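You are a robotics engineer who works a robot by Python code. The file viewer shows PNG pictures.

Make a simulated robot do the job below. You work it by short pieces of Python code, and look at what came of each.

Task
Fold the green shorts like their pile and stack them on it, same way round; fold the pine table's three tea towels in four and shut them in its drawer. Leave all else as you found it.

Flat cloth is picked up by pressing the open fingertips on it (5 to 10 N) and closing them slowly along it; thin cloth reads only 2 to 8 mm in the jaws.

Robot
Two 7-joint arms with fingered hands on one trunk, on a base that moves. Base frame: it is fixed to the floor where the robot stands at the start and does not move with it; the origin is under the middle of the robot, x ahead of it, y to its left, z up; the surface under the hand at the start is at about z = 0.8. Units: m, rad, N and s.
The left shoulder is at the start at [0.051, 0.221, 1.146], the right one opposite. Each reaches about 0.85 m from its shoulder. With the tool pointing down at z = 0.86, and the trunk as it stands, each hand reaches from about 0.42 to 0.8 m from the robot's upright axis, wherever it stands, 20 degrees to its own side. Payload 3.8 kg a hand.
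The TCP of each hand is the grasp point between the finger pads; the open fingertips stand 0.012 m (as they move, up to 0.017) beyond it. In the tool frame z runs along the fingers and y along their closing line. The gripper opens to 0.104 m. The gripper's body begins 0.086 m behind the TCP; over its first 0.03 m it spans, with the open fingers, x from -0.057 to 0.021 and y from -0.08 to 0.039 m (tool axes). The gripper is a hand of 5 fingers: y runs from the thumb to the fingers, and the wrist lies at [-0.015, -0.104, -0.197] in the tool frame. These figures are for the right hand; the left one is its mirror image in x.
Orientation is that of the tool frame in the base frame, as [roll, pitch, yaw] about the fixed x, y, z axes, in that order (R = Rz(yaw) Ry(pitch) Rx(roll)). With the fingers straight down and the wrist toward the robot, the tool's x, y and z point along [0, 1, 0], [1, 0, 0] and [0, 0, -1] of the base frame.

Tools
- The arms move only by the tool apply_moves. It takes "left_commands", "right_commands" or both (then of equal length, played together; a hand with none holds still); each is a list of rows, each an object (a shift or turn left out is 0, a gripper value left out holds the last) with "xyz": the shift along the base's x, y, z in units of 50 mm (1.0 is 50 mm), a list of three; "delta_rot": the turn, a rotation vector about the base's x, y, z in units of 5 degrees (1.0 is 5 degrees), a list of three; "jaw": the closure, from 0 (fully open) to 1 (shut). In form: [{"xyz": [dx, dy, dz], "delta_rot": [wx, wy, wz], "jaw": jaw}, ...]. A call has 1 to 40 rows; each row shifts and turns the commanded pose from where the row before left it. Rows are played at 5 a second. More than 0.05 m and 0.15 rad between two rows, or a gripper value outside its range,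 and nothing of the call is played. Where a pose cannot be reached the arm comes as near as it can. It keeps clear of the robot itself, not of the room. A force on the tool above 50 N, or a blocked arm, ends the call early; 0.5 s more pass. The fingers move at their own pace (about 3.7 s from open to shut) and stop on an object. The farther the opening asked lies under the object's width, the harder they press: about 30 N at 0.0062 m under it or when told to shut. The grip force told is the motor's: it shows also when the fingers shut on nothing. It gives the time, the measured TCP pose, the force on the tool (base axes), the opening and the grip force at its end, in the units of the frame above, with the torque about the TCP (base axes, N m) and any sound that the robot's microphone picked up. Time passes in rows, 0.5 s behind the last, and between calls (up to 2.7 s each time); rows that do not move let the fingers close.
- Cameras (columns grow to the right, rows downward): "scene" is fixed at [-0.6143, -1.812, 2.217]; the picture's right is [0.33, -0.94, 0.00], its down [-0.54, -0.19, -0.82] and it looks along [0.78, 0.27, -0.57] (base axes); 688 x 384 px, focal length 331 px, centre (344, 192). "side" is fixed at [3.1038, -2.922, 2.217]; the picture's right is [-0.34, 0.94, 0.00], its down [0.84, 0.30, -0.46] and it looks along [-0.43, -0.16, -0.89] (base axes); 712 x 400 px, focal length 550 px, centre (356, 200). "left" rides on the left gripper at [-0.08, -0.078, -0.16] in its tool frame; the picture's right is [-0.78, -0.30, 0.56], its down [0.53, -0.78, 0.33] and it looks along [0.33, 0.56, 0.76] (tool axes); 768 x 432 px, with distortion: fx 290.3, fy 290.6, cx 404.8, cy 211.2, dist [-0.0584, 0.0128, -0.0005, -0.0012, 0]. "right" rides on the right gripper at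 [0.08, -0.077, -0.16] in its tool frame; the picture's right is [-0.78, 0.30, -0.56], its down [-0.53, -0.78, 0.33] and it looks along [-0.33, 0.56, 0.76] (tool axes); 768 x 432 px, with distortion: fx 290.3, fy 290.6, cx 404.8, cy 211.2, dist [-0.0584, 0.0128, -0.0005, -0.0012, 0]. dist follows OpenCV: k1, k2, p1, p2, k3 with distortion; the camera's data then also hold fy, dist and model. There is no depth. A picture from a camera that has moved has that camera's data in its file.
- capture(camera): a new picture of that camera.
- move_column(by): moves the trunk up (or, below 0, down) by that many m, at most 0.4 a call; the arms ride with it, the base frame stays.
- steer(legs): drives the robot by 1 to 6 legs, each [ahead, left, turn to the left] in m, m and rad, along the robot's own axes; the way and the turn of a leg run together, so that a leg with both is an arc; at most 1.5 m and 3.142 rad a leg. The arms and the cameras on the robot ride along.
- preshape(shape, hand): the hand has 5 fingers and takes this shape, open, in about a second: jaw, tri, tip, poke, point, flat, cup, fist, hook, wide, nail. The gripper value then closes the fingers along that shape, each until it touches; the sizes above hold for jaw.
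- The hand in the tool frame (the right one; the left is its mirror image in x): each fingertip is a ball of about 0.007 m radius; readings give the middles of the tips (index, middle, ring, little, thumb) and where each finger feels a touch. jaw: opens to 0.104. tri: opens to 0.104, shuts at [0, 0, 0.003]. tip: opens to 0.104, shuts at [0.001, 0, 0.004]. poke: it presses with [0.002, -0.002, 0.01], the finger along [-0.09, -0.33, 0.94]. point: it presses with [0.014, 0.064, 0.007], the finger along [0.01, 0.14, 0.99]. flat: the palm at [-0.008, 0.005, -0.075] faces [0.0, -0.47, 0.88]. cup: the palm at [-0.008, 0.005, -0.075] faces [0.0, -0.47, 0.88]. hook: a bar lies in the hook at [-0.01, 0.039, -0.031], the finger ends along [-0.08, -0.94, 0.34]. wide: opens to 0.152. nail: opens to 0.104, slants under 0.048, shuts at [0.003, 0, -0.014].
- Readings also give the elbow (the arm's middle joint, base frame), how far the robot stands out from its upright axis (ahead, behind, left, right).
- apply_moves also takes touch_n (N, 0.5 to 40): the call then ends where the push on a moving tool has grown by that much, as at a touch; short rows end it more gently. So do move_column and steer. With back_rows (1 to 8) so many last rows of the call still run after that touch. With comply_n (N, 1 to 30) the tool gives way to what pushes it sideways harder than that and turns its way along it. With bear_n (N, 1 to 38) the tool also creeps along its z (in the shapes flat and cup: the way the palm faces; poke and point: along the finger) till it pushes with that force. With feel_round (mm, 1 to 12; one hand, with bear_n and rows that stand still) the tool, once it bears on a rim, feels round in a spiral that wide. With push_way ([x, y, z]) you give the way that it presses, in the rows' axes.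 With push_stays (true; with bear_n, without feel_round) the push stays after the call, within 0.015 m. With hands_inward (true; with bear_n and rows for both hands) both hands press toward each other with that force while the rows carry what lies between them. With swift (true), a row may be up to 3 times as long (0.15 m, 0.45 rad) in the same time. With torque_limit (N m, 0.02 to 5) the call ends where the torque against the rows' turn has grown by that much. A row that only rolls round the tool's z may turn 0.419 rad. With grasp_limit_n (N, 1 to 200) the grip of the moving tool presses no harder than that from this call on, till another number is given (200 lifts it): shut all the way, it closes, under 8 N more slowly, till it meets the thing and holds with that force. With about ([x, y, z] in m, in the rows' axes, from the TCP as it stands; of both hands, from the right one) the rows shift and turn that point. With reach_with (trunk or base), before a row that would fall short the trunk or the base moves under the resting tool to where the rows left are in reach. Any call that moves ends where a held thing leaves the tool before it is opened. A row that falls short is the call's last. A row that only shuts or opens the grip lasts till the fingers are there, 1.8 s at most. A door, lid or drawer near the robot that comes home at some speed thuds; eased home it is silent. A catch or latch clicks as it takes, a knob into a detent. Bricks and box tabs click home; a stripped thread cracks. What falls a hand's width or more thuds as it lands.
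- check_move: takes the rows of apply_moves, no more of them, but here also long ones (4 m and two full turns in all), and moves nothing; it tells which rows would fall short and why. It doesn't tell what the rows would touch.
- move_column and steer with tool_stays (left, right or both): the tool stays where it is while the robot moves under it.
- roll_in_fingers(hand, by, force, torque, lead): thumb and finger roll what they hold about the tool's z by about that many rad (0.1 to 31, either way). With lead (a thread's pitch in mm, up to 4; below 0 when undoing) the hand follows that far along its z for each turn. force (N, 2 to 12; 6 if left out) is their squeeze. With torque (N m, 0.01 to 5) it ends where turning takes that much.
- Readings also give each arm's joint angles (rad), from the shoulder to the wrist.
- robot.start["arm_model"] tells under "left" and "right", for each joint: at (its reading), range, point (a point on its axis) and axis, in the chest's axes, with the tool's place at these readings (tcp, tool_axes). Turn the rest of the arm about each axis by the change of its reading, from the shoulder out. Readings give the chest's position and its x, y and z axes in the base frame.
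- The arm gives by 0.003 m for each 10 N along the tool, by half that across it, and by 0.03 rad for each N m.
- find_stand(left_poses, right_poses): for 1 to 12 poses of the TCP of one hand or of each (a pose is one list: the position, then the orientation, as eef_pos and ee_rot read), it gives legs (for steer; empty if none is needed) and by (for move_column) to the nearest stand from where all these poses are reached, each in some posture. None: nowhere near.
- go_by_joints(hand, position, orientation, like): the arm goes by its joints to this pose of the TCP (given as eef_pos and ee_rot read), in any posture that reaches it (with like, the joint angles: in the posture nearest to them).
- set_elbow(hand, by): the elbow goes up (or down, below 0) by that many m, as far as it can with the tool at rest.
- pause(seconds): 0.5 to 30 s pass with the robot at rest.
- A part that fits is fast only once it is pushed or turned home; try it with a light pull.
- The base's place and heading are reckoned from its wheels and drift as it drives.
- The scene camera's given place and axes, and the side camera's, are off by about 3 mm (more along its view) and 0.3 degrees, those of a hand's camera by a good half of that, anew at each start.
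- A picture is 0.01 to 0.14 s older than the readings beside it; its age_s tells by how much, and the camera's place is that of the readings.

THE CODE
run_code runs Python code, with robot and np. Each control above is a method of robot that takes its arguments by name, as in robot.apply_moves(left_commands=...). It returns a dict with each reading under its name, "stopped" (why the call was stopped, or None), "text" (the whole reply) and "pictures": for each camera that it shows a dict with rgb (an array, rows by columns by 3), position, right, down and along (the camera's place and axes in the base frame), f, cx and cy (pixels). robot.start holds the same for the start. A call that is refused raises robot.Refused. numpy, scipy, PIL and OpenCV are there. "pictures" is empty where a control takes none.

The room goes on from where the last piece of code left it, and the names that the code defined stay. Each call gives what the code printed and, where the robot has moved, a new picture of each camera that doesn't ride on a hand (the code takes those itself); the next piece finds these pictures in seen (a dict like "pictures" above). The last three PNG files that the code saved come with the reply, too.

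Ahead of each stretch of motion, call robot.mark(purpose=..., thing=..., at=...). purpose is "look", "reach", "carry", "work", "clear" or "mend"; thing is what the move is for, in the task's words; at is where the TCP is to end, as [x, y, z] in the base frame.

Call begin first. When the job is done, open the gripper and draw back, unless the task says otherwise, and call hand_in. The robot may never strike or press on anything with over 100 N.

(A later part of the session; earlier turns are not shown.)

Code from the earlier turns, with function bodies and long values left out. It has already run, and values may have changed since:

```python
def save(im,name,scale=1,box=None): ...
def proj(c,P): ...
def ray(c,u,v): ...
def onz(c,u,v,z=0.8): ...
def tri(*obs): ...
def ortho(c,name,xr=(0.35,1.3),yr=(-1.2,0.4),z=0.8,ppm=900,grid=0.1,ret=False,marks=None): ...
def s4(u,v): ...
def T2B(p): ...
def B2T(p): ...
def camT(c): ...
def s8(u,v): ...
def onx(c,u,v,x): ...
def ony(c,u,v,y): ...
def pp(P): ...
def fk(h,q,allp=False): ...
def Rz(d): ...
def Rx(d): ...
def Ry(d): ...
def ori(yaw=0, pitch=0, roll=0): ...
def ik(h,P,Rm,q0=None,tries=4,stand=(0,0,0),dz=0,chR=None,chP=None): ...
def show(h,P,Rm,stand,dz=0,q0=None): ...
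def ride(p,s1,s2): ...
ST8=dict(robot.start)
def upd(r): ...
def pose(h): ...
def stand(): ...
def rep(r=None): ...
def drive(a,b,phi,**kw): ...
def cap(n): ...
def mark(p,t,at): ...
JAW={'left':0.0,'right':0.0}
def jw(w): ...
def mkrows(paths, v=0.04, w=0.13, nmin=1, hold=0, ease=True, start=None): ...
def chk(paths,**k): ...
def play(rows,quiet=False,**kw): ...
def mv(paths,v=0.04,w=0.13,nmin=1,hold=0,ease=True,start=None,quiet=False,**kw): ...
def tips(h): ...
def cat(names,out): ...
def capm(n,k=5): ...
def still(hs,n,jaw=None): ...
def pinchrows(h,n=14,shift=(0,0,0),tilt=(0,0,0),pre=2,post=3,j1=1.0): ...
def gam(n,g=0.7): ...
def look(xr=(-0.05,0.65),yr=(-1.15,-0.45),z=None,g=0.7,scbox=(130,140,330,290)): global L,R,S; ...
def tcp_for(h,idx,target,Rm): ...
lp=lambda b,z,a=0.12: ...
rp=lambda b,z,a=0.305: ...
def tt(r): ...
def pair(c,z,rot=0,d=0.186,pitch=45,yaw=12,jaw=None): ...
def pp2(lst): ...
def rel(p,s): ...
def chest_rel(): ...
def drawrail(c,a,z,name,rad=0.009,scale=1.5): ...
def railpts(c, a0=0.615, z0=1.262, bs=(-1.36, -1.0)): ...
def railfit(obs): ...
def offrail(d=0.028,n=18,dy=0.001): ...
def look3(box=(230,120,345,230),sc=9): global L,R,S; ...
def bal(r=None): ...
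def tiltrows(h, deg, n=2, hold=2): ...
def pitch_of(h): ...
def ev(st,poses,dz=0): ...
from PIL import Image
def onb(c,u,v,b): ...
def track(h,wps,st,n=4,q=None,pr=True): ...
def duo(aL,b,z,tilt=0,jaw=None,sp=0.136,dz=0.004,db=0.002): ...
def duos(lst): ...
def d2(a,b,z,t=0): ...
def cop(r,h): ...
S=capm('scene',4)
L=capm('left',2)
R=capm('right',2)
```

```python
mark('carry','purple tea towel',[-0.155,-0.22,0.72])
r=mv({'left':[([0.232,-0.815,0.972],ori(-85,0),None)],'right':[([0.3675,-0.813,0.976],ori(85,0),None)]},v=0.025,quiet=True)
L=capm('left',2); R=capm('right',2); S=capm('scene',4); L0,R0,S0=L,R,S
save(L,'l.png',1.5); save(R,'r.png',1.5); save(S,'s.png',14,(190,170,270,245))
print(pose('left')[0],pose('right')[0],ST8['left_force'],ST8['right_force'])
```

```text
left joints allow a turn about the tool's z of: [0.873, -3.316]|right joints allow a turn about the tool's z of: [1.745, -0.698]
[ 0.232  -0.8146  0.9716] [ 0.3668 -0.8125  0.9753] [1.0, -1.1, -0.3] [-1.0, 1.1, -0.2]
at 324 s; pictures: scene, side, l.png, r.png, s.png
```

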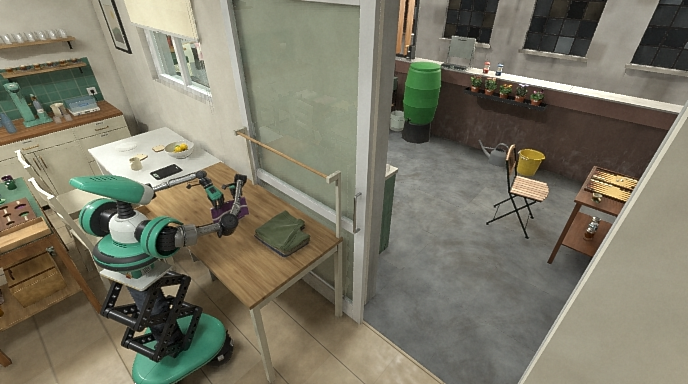

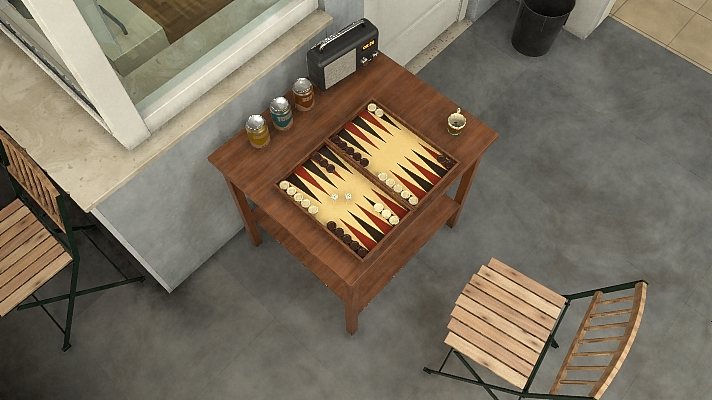

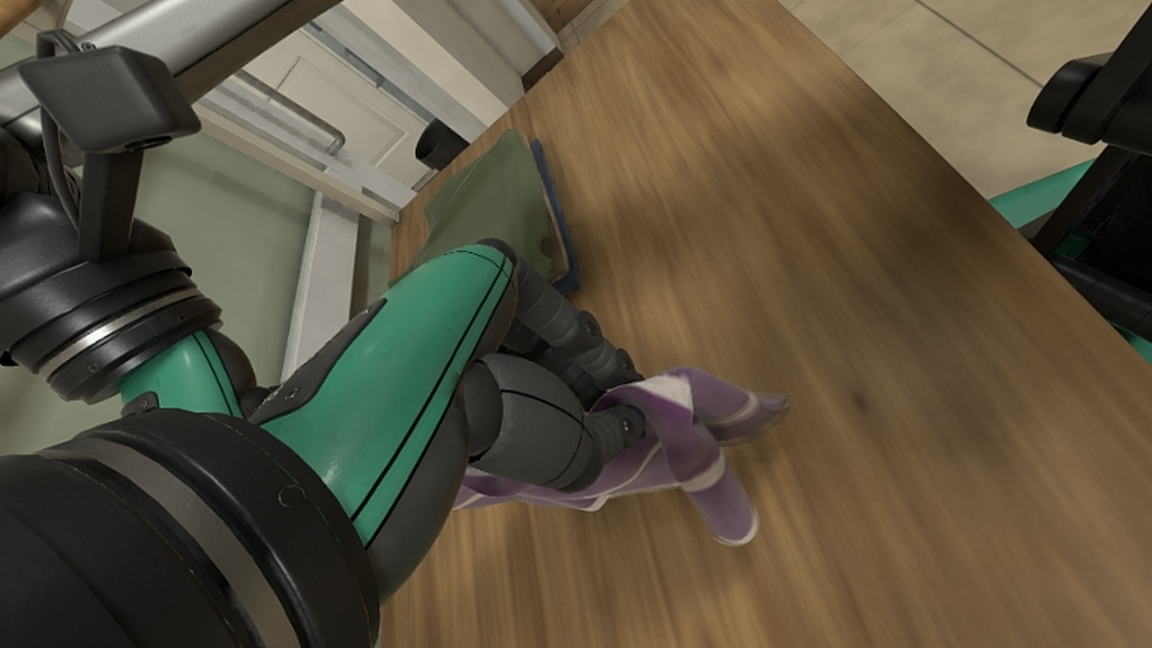

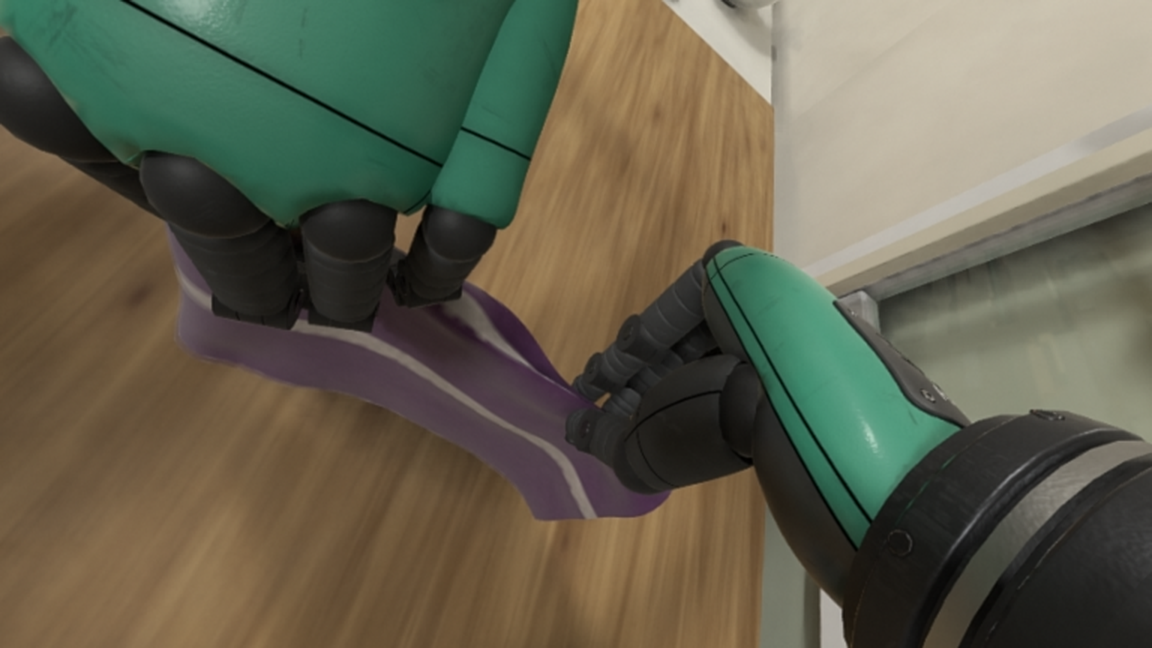

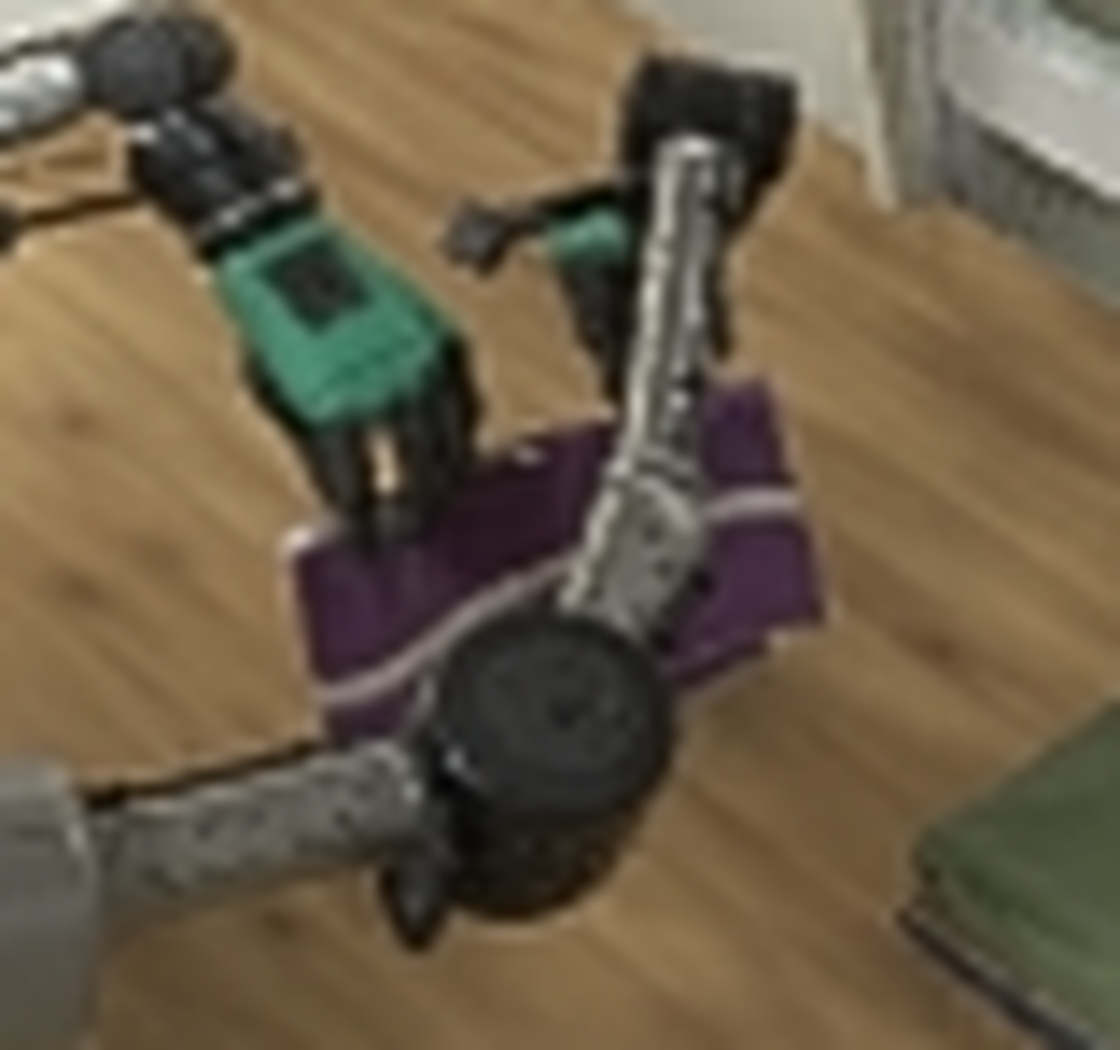

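```python
r=drive(-0.467,-0.574,21); print(r['stopped'])
s_=stand(); print(s_)
AL=-0.218
def d3(a,b,z,t=0): return duo(a,b,z,t,sp=0.135,db=0.002)
if r['stopped'] is None and abs(s_[0]+0.469)<0.02 and abs(s_[1]+0.573)<0.02:
    Pin=duos([d3(-0.195,-0.54,0.968),d3(AL,-0.55,0.92),d3(AL,-0.55,0.805)])
    c=chk(Pin,v=0.035)
    if 'every row is in reach' in c['text']: r=mv(Pin,v=0.035)
L=capm('left',2); R=capm('right',2); save(L,'l.png',1.5); save(R,'r.png',1.5)
S=capm('scene',4); save(S,'s.png',9,(80,170,200,290))
```

```text
left p [ 0.0295 -0.4752  0.9715] z [-0.  0. -1.] y [ 0.08 -1.   -0.  ] F [ 1.8 -0.7 -0.3] w 0.0 g 21.8 elb [-0.25 -0.22  1.11] q [ 1.5   0.21 -1.23  1.23  1.78 -1.37 -0.9 ]
right p [ 0.1645 -0.474   0.9757] z [ 0. -0. -1.] y [ 0.08  1.   -0.  ] F [-1.7  0.8 -0.3] w 0.0 g 21.8 elb [-0.06 -0.8   1.08] q [ 1.35  0.54 -0.88  1.18  1.47 -1.37 -0.64]
t 327.5 stand [-0.471 -0.575 21.359] chest [0.1289, -0.0394, 1.1621]
None
[-0.4705 -0.5753 21.3592]
13 rows; every row is in reach
left fingertips at the last pose, as now bent (base frame): [[0.354, -0.117, 0.801], [0.372, -0.123, 0.8], [0.388, -0.126, 0.805], [0.401, -0.133, 0.817], [0.366, -0.107, 0.803]]
right fingertips at the last pose, as now bent (base frame): [[0.482, -0.164, 0.805], [0.497, -0.173, 0.805], [0.511, -0.182, 0.809], [0.524, -0.187, 0.822], [0.479, -0.18, 0.806]]
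left p [-0.218  -0.551   0.8044] z [ 0.  0. -1.] y [ 0.09 -1.   -0.  ] F [ 1.3 -0.4 -0.3] w 0.0 g 21.8 elb [-0.35 -0.15  1.02] q [ 1.15  0.58 -1.59  2.17  1.2  -0.95 -0.32]
right p [-0.0827 -0.5486  0.8083] z [-0.  0. -1.] y [0.09 1.   0.  ] F [-0.9  0.8 -0.6] w 0.0 g 21.7 elb [-0.17 -0.97  1.04] q [ 0.65  1.13 -0.96  2.23  1.13 -0.88 -0.16]
t 330.9 stand [-0.47  -0.575 21.359] chest [0.1291, -0.0406, 1.1617]
left joints allow a turn about the tool's z of: [1.745, -1.396]|right joints allow a turn about the tool's z of: [1.745, -3.316]
at 331 s; pictures: scene, side, l.png, r.png, s.png
```

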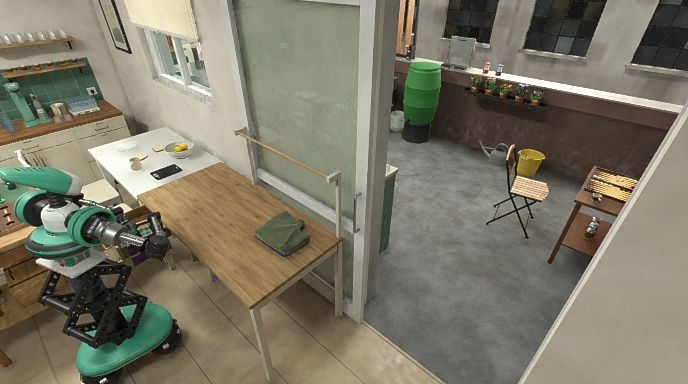

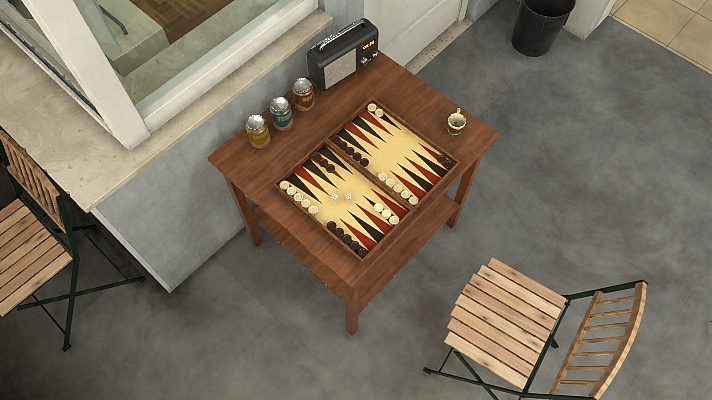

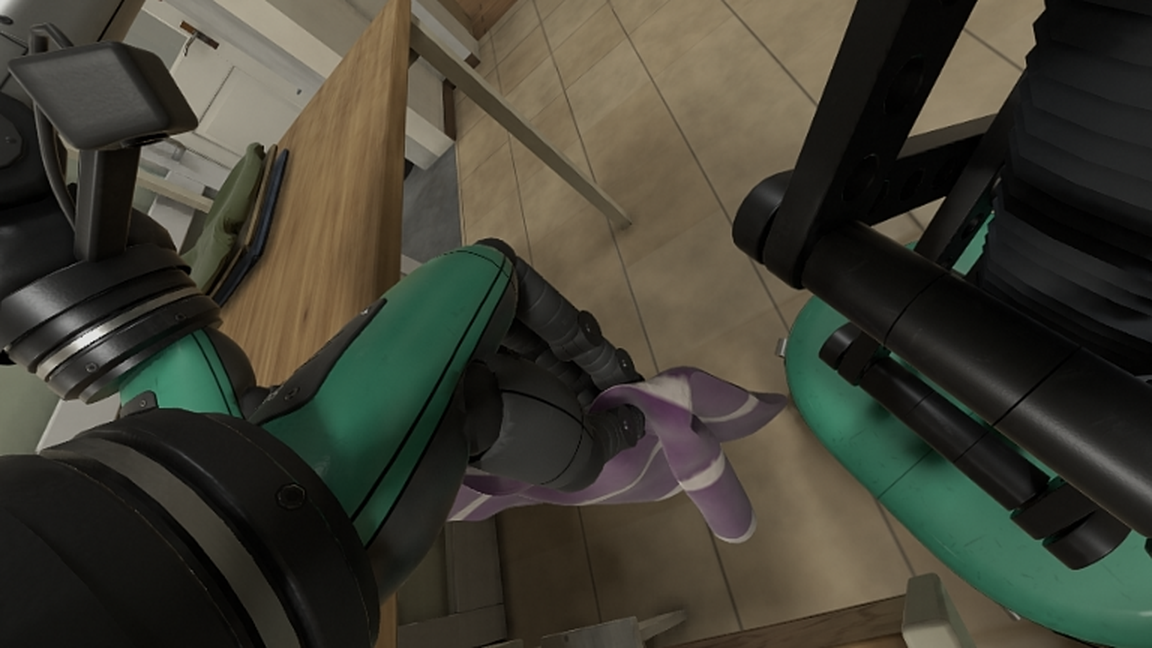

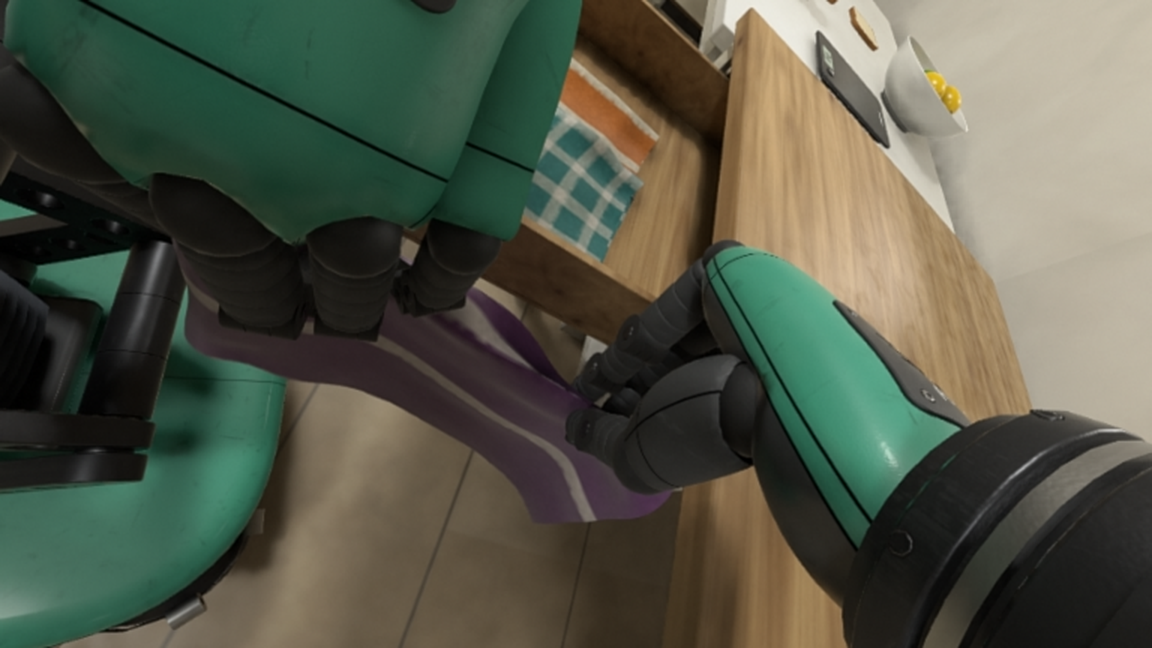

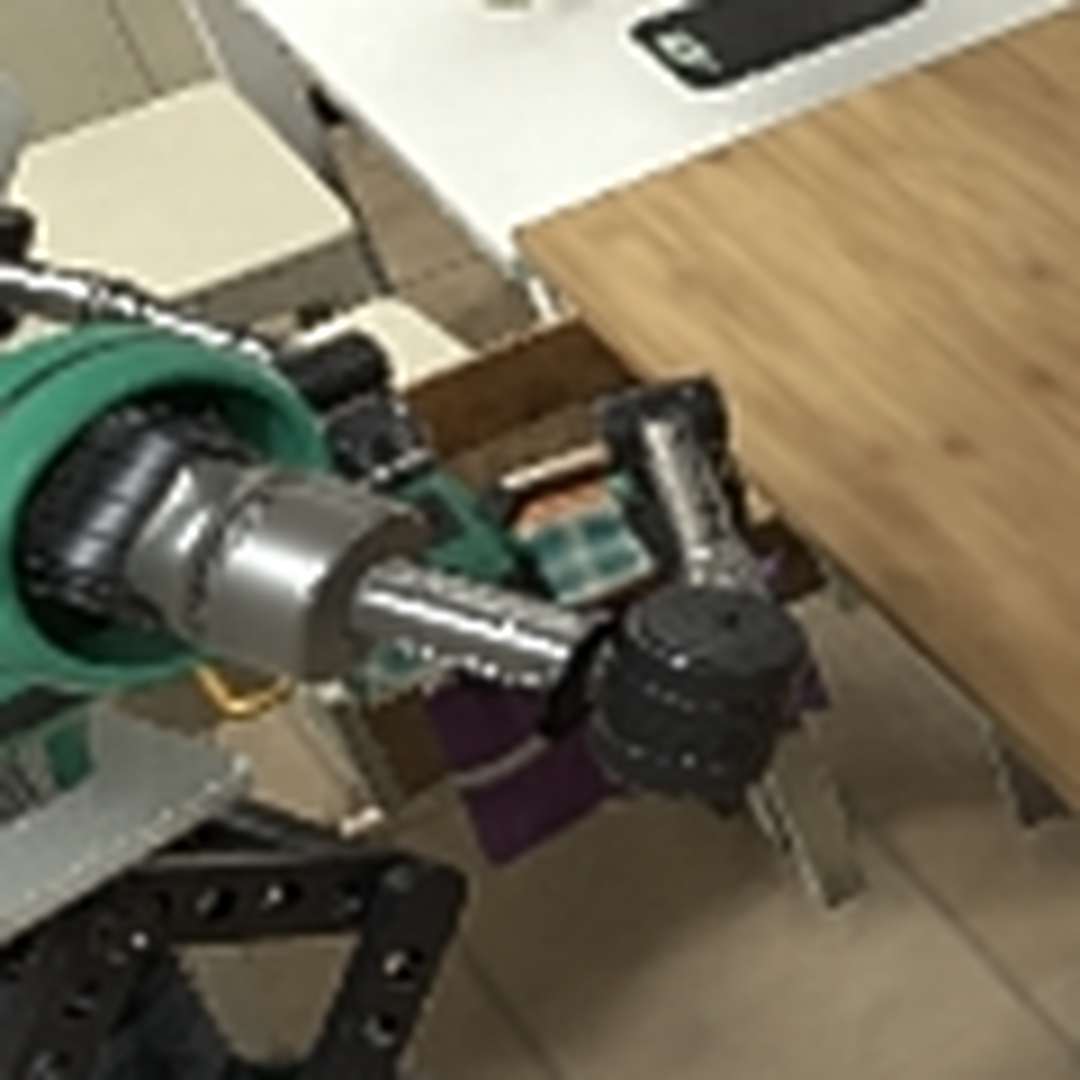

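```python
AL=-0.212
Play=duos([d3(AL,-0.44,0.789,5),d3(AL,-0.335,0.779,10),d3(AL,-0.262,0.722,12)])
c=chk(Play,v=0.018)
if 'every row is in reach' in c['text']:
    mark('work','purple tea towel',[-0.145,-0.262,0.722])
    r=mv(Play,v=0.018,hold=1); print(r['stopped'])
L=capm('left',2); R=capm('right',2); save(L,'l.png',1.5); save(R,'r.png',1.5)
S=capm('scene',4); save(S,'s.png',14,(100,205,175,265))
```

```text
19 rows; every row is in reach
left fingertips at the last pose, as now bent (base frame): [[0.473, 0.146, 0.719], [0.492, 0.14, 0.718], [0.507, 0.137, 0.722], [0.522, 0.133, 0.734], [0.485, 0.156, 0.718]]
right fingertips at the last pose, as now bent (base frame): [[0.601, 0.098, 0.722], [0.616, 0.089, 0.723], [0.63, 0.081, 0.727], [0.645, 0.079, 0.74], [0.598, 0.082, 0.727]]
left p [-0.2117 -0.2619  0.7223] z [-0.   -0.21 -0.98] y [ 0.08 -0.97  0.21] F [ 1.2 -0.8  0.1] w 0.0 g 21.8 elb [-0.49 -0.08  1.05] q [ 0.92  1.12 -1.38  1.66  2.15 -1.05 -1.74]
right p [-0.0772 -0.2599  0.7261] z [ 0.   -0.21 -0.98] y [ 0.09  0.97 -0.21] F [-0.8  0.6 -0.2] w 0.0 g 22.1 elb [-0.14 -0.64  0.98] q [ 1.03 -0.05 -1.28  1.08  0.85 -1.07 -0.08]
t 335.8 stand [-0.47  -0.575 21.359] chest [0.1287, -0.0402, 1.1625]
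left joints allow a turn about the tool's z of: [1.745, -0.873]|right joints allow a turn about the tool's z of: [1.222, -0.698]
None
at 336 s; pictures: scene, side, l.png, r.png, s.png
```

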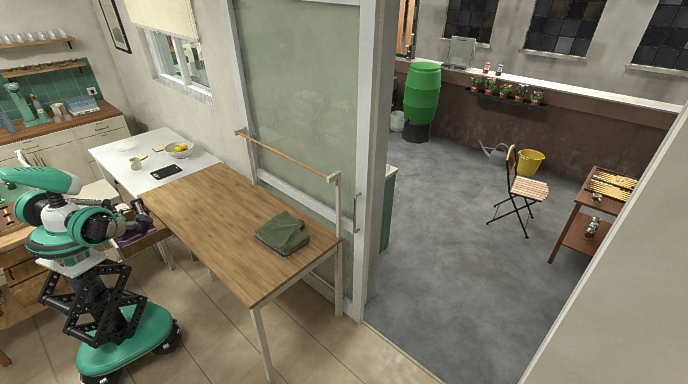

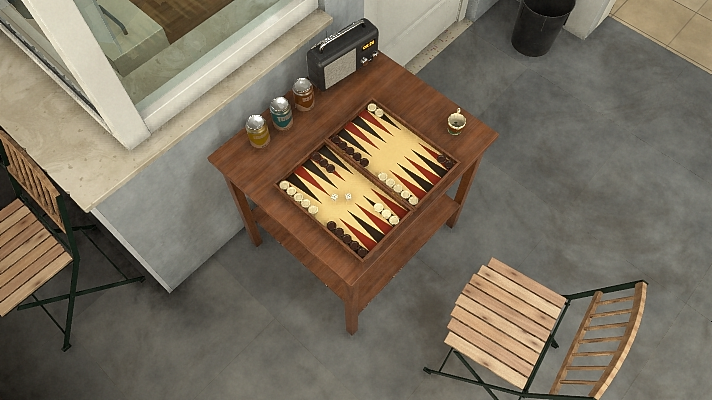

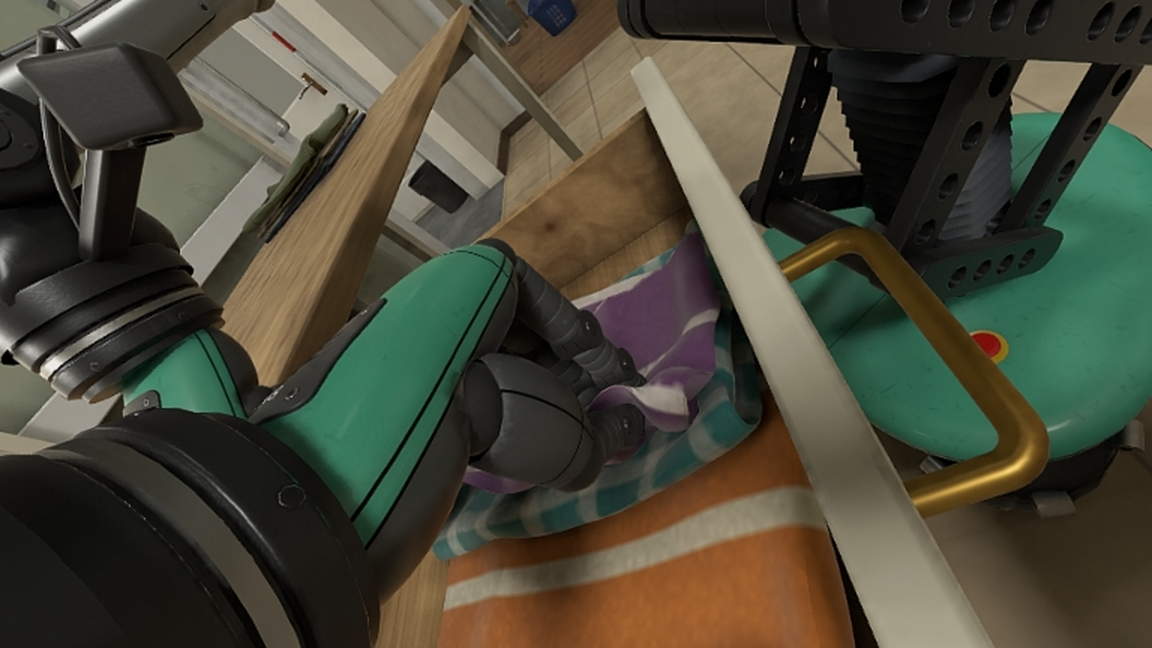

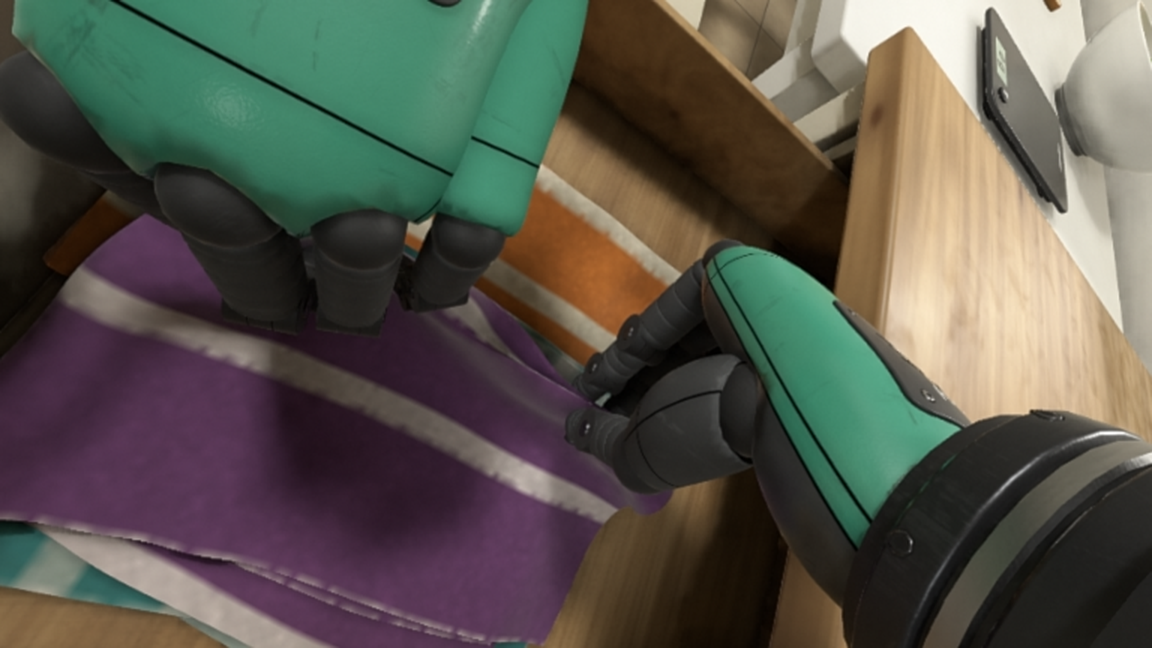

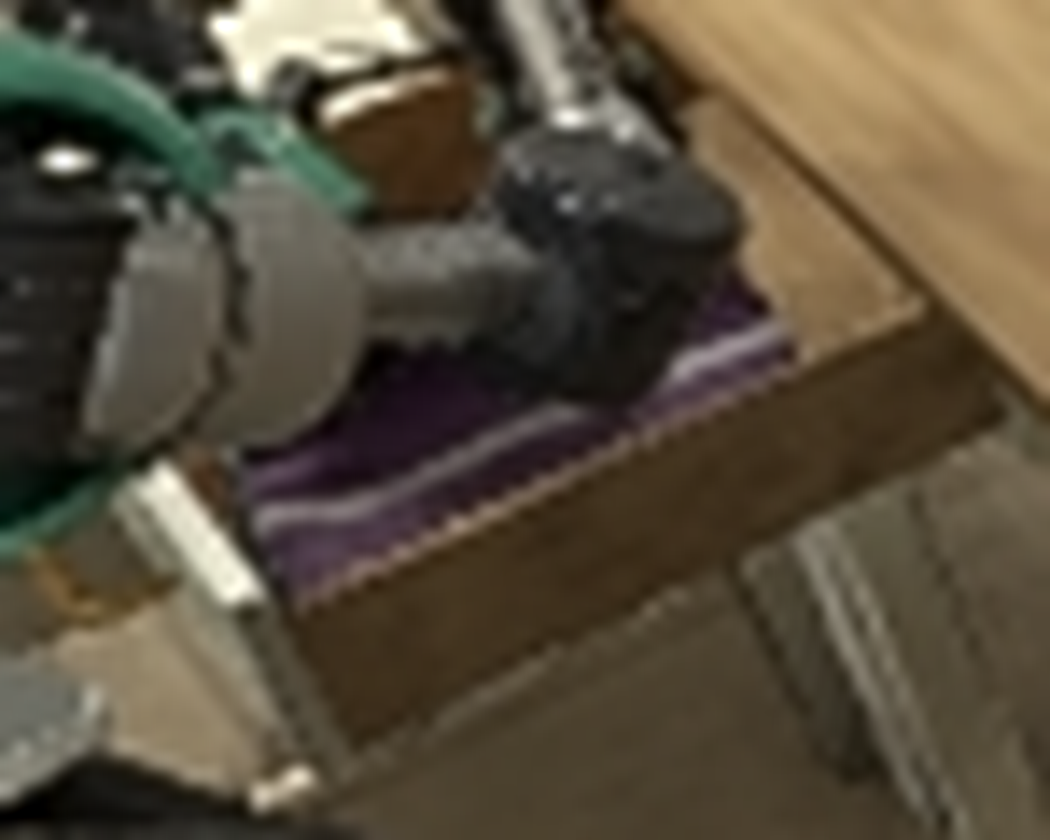

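```python
mark('clear','purple tea towel',[-0.15,-0.3,0.86])
j=jw(0.033)
r=play({'left_commands':[{'jaw':j}],'right_commands':[{'jaw':j}]},quiet=True); JAW['left']=JAW['right']=j
P={'left':[([AL,-0.236,0.734],Rx(-12)@ori(-85),None),([AL,-0.222,0.775],Rx(-6)@ori(-85),None),([AL-0.01,-0.235,0.84],ori(-80,3),None)],
   'right':[([AL+0.135,-0.238,0.738],Rx(-9)@ori(85),None),([AL+0.135,-0.235,0.78],ori(85),None),([-0.07,-0.39,0.87],ori(85,0),None)]}
c=chk(P,v=0.025)
if 'every row is in reach' in c['text']: r=mv(P,v=0.025)
L=capm('left',2); R=capm('right',2)
ortho(R,'or.png',xr=(-0.32,0.03),yr=(-0.45,-0.08),z=0.69,ppm=1800,grid=0.05); ortho(L,'ol.png',xr=(-0.32,0.03),yr=(-0.45,-0.08),z=0.69,ppm=1800,grid=0.05)
cat(['ol.png','or.png'],'o.png'); save(L,'l.png',1.5); save(R,'r.png',1.5); Image.open('o.png').save('o2.png')
```

```text
left joints allow a turn about the tool's z of: [1.745, -0.873]|right joints allow a turn about the tool's z of: [1.222, -0.698]
12 rows; every row is in reach
left fingertips at the last pose, as now bent (base frame): [[0.471, 0.152, 0.838], [0.488, 0.15, 0.838], [0.504, 0.145, 0.842], [0.518, 0.14, 0.854], [0.488, 0.199, 0.835]]
right fingertips at the last pose, as now bent (base frame): [[0.566, -0.004, 0.866], [0.581, -0.012, 0.866], [0.596, -0.02, 0.87], [0.611, -0.025, 0.882], [0.549, -0.05, 0.867]]
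left p [-0.2221 -0.2349  0.8404] z [ 0.01 -0.06 -1.  ] y [ 0.17 -0.98  0.06] F [ 0.   0.  -0.1] w 0.0303 g 0.1 elb [-0.54 -0.06  1.12] q [ 1.08  1.39 -1.27  2.01  2.05 -1.11 -1.39]
right p [-0.0708 -0.3899  0.8705] z [-0.  0. -1.] y [0.09 1.   0.  ] F [0.1 0.5 0.2] w 0.033 g 0.0 elb [-0.09 -0.82  1.02] q [ 1.09  0.61 -1.18  1.95  1.06 -1.11  0.09]
t 339.8 stand [-0.47  -0.575 21.359] chest [0.1289, -0.0402, 1.1621]
left joints allow a turn about the tool's z of: [2.443, -1.396]|right joints allow a turn about the tool's z of: [2.618, -2.967]
at 340 s; pictures: scene, side, l.png, r.png, o2.png
```

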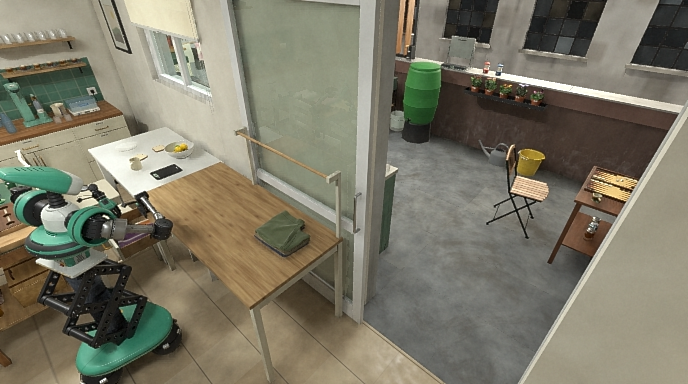

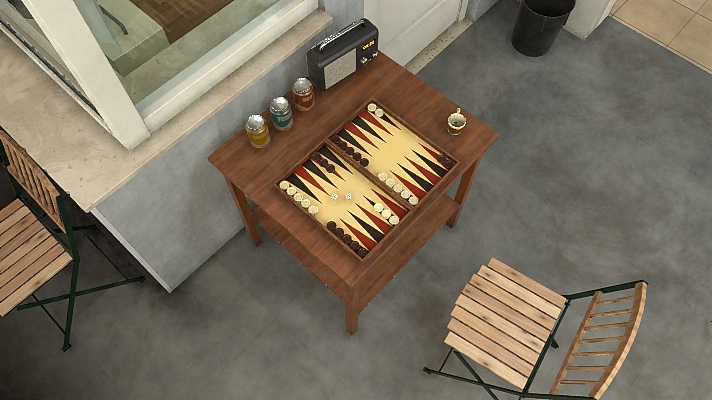

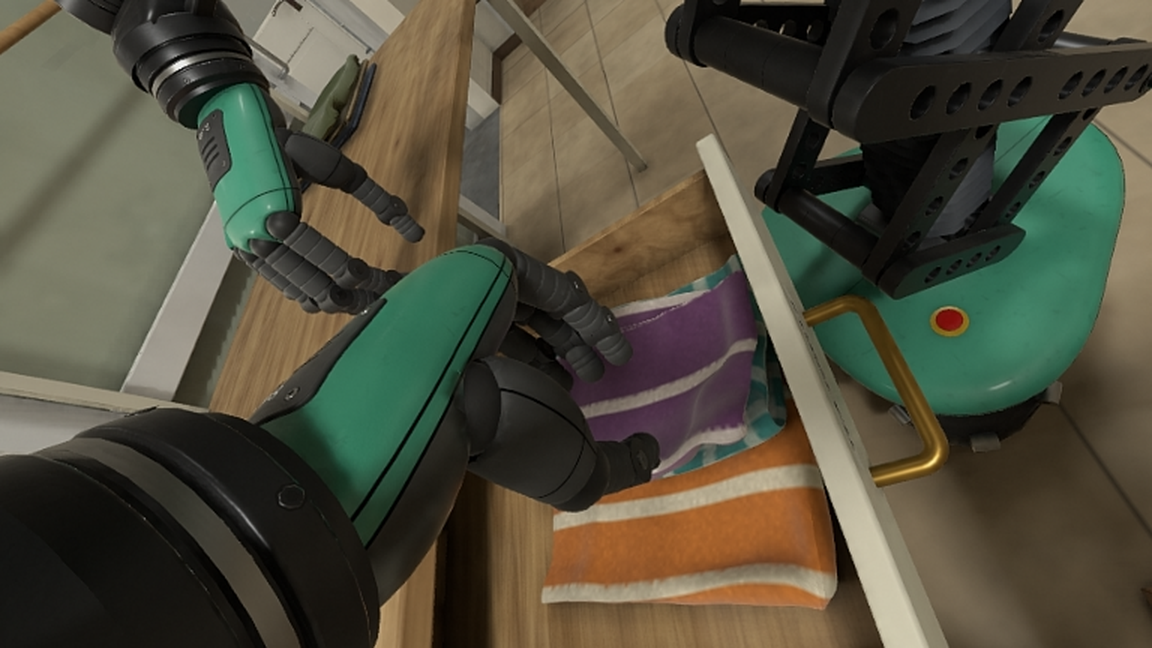

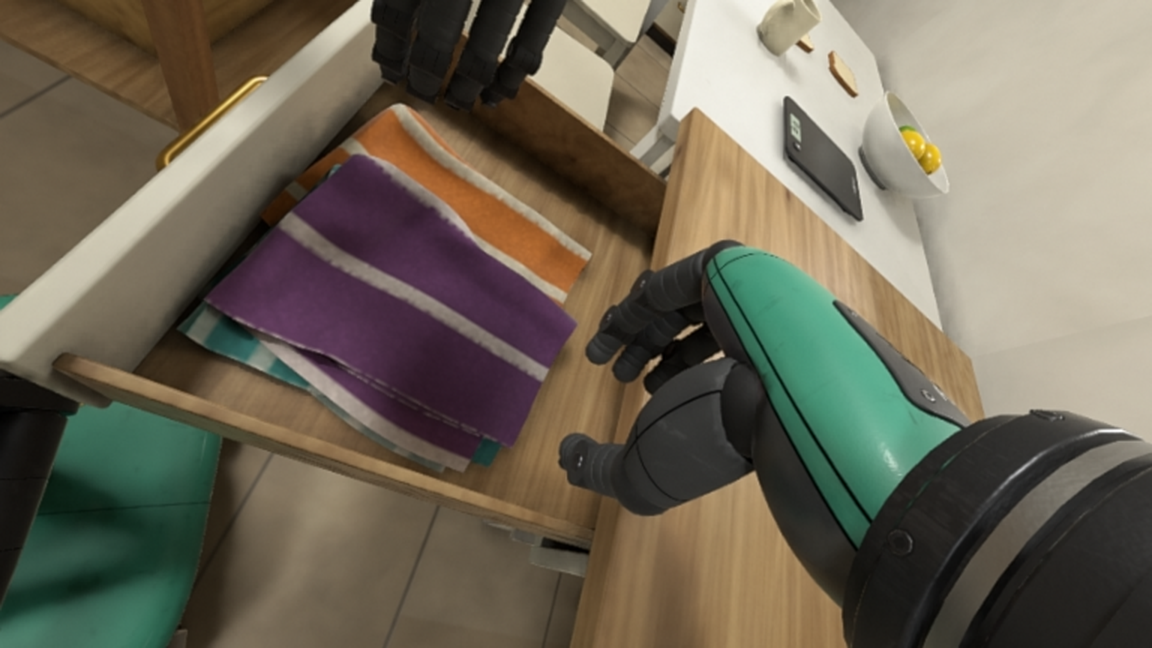

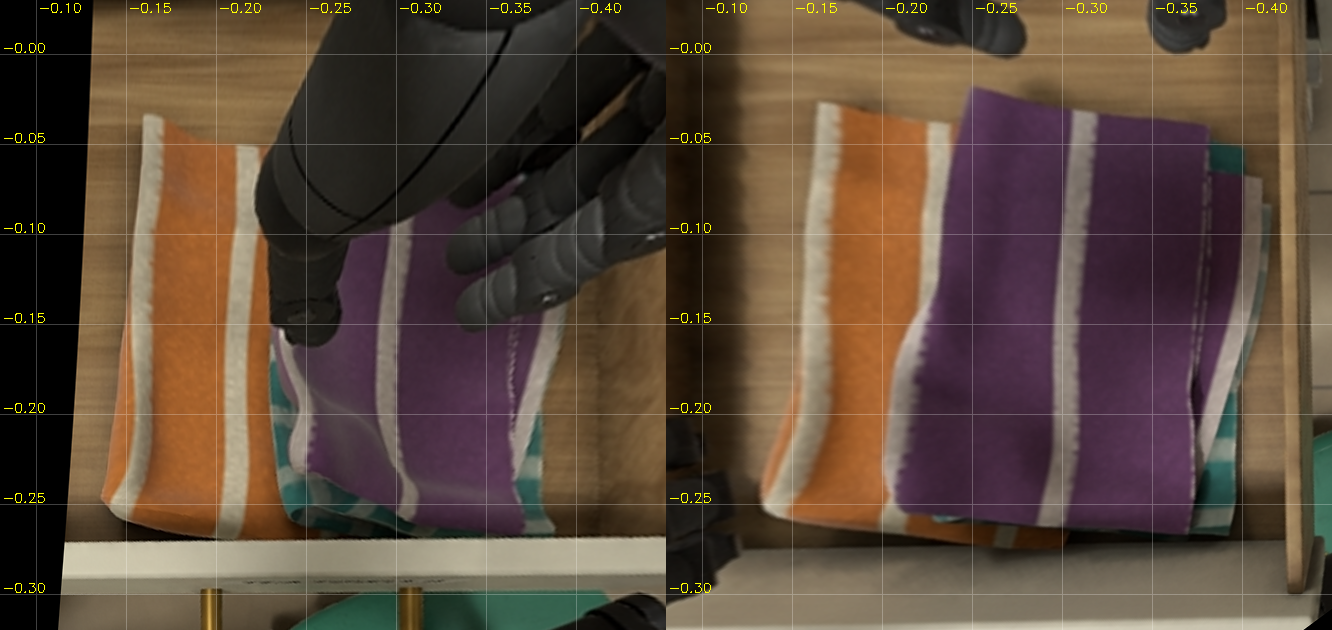

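```python
print('purple corner',tri((L,745/1.5,429/1.5),(R,357/1.5,155/1.5)))
print('purple stripe near end',tri((L,756/1.5,343/1.5),(R,283/1.5,220/1.5)))
print('purple near hem corner',tri((L,741/1.5,270/1.5),(R,207/1.5,300/1.5)))
print('purple fold mid',tri((L,672/1.5,462/1.5),(R,452/1.5,216/1.5)))
print('orange corner',tri((L,836/1.5,580/1.5),(R,398/1.5,106/1.5)))
print('handle corner',tri((L,862/1.5,305/1.5),(R,162/1.5,160/1.5)), tri((L,938/1.5,455/1.5),(R,259/1.5,81/1.5)))
print('front top right',tri((L,703/1.5,140/1.5),(R,12/1.5,352/1.5)))
save(L,'l.png',6,(400,150,580,340)); save(R,'r.png',5,(110,50,400,330)); save(S0,'s.png',8,(0,150,130,330))
for uv in [(51,232),(49,236),(20,178)]:
    print(uv,onz(S0,uv[0],uv[1],0.86))
```

```text
purple corner (array([-0.242 , -0.2371,  0.7251]), [0.0002894409847696804, 0.0002894409847696307])
purple stripe near end (array([-0.2595, -0.3002,  0.699 ]), [0.0009025385084973572, 0.0009025385084973845])
purple near hem corner (array([-0.2657, -0.3698,  0.6895]), [0.0009401577489662782, 0.0009401577489661658])
purple fold mid (array([-0.1706, -0.2322,  0.7053]), [0.008258889125341885, 0.008258889125341952])
orange corner (array([-0.2553, -0.1471,  0.6947]), [0.004671057898139482, 0.004671057898139415])
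handle corner (array([-0.3342, -0.2998,  0.696 ]), [0.0009298011442718685, 0.0009298011442718786]) (array([-0.3348, -0.2005,  0.6936]), [0.0013474928643361565, 0.0013474928643360075])
front top right (array([-0.2838, -0.4407,  0.7644]), [0.0030515446864182, 0.00305154468641832])
(51, 232) [-0.5248 -0.1292  0.86  ]
(49, 236) [-0.5419 -0.1643  0.86  ]
(20, 178) [-0.5314  0.8012  0.86  ]
at 340 s; pictures: l.png, r.png, s.png
```

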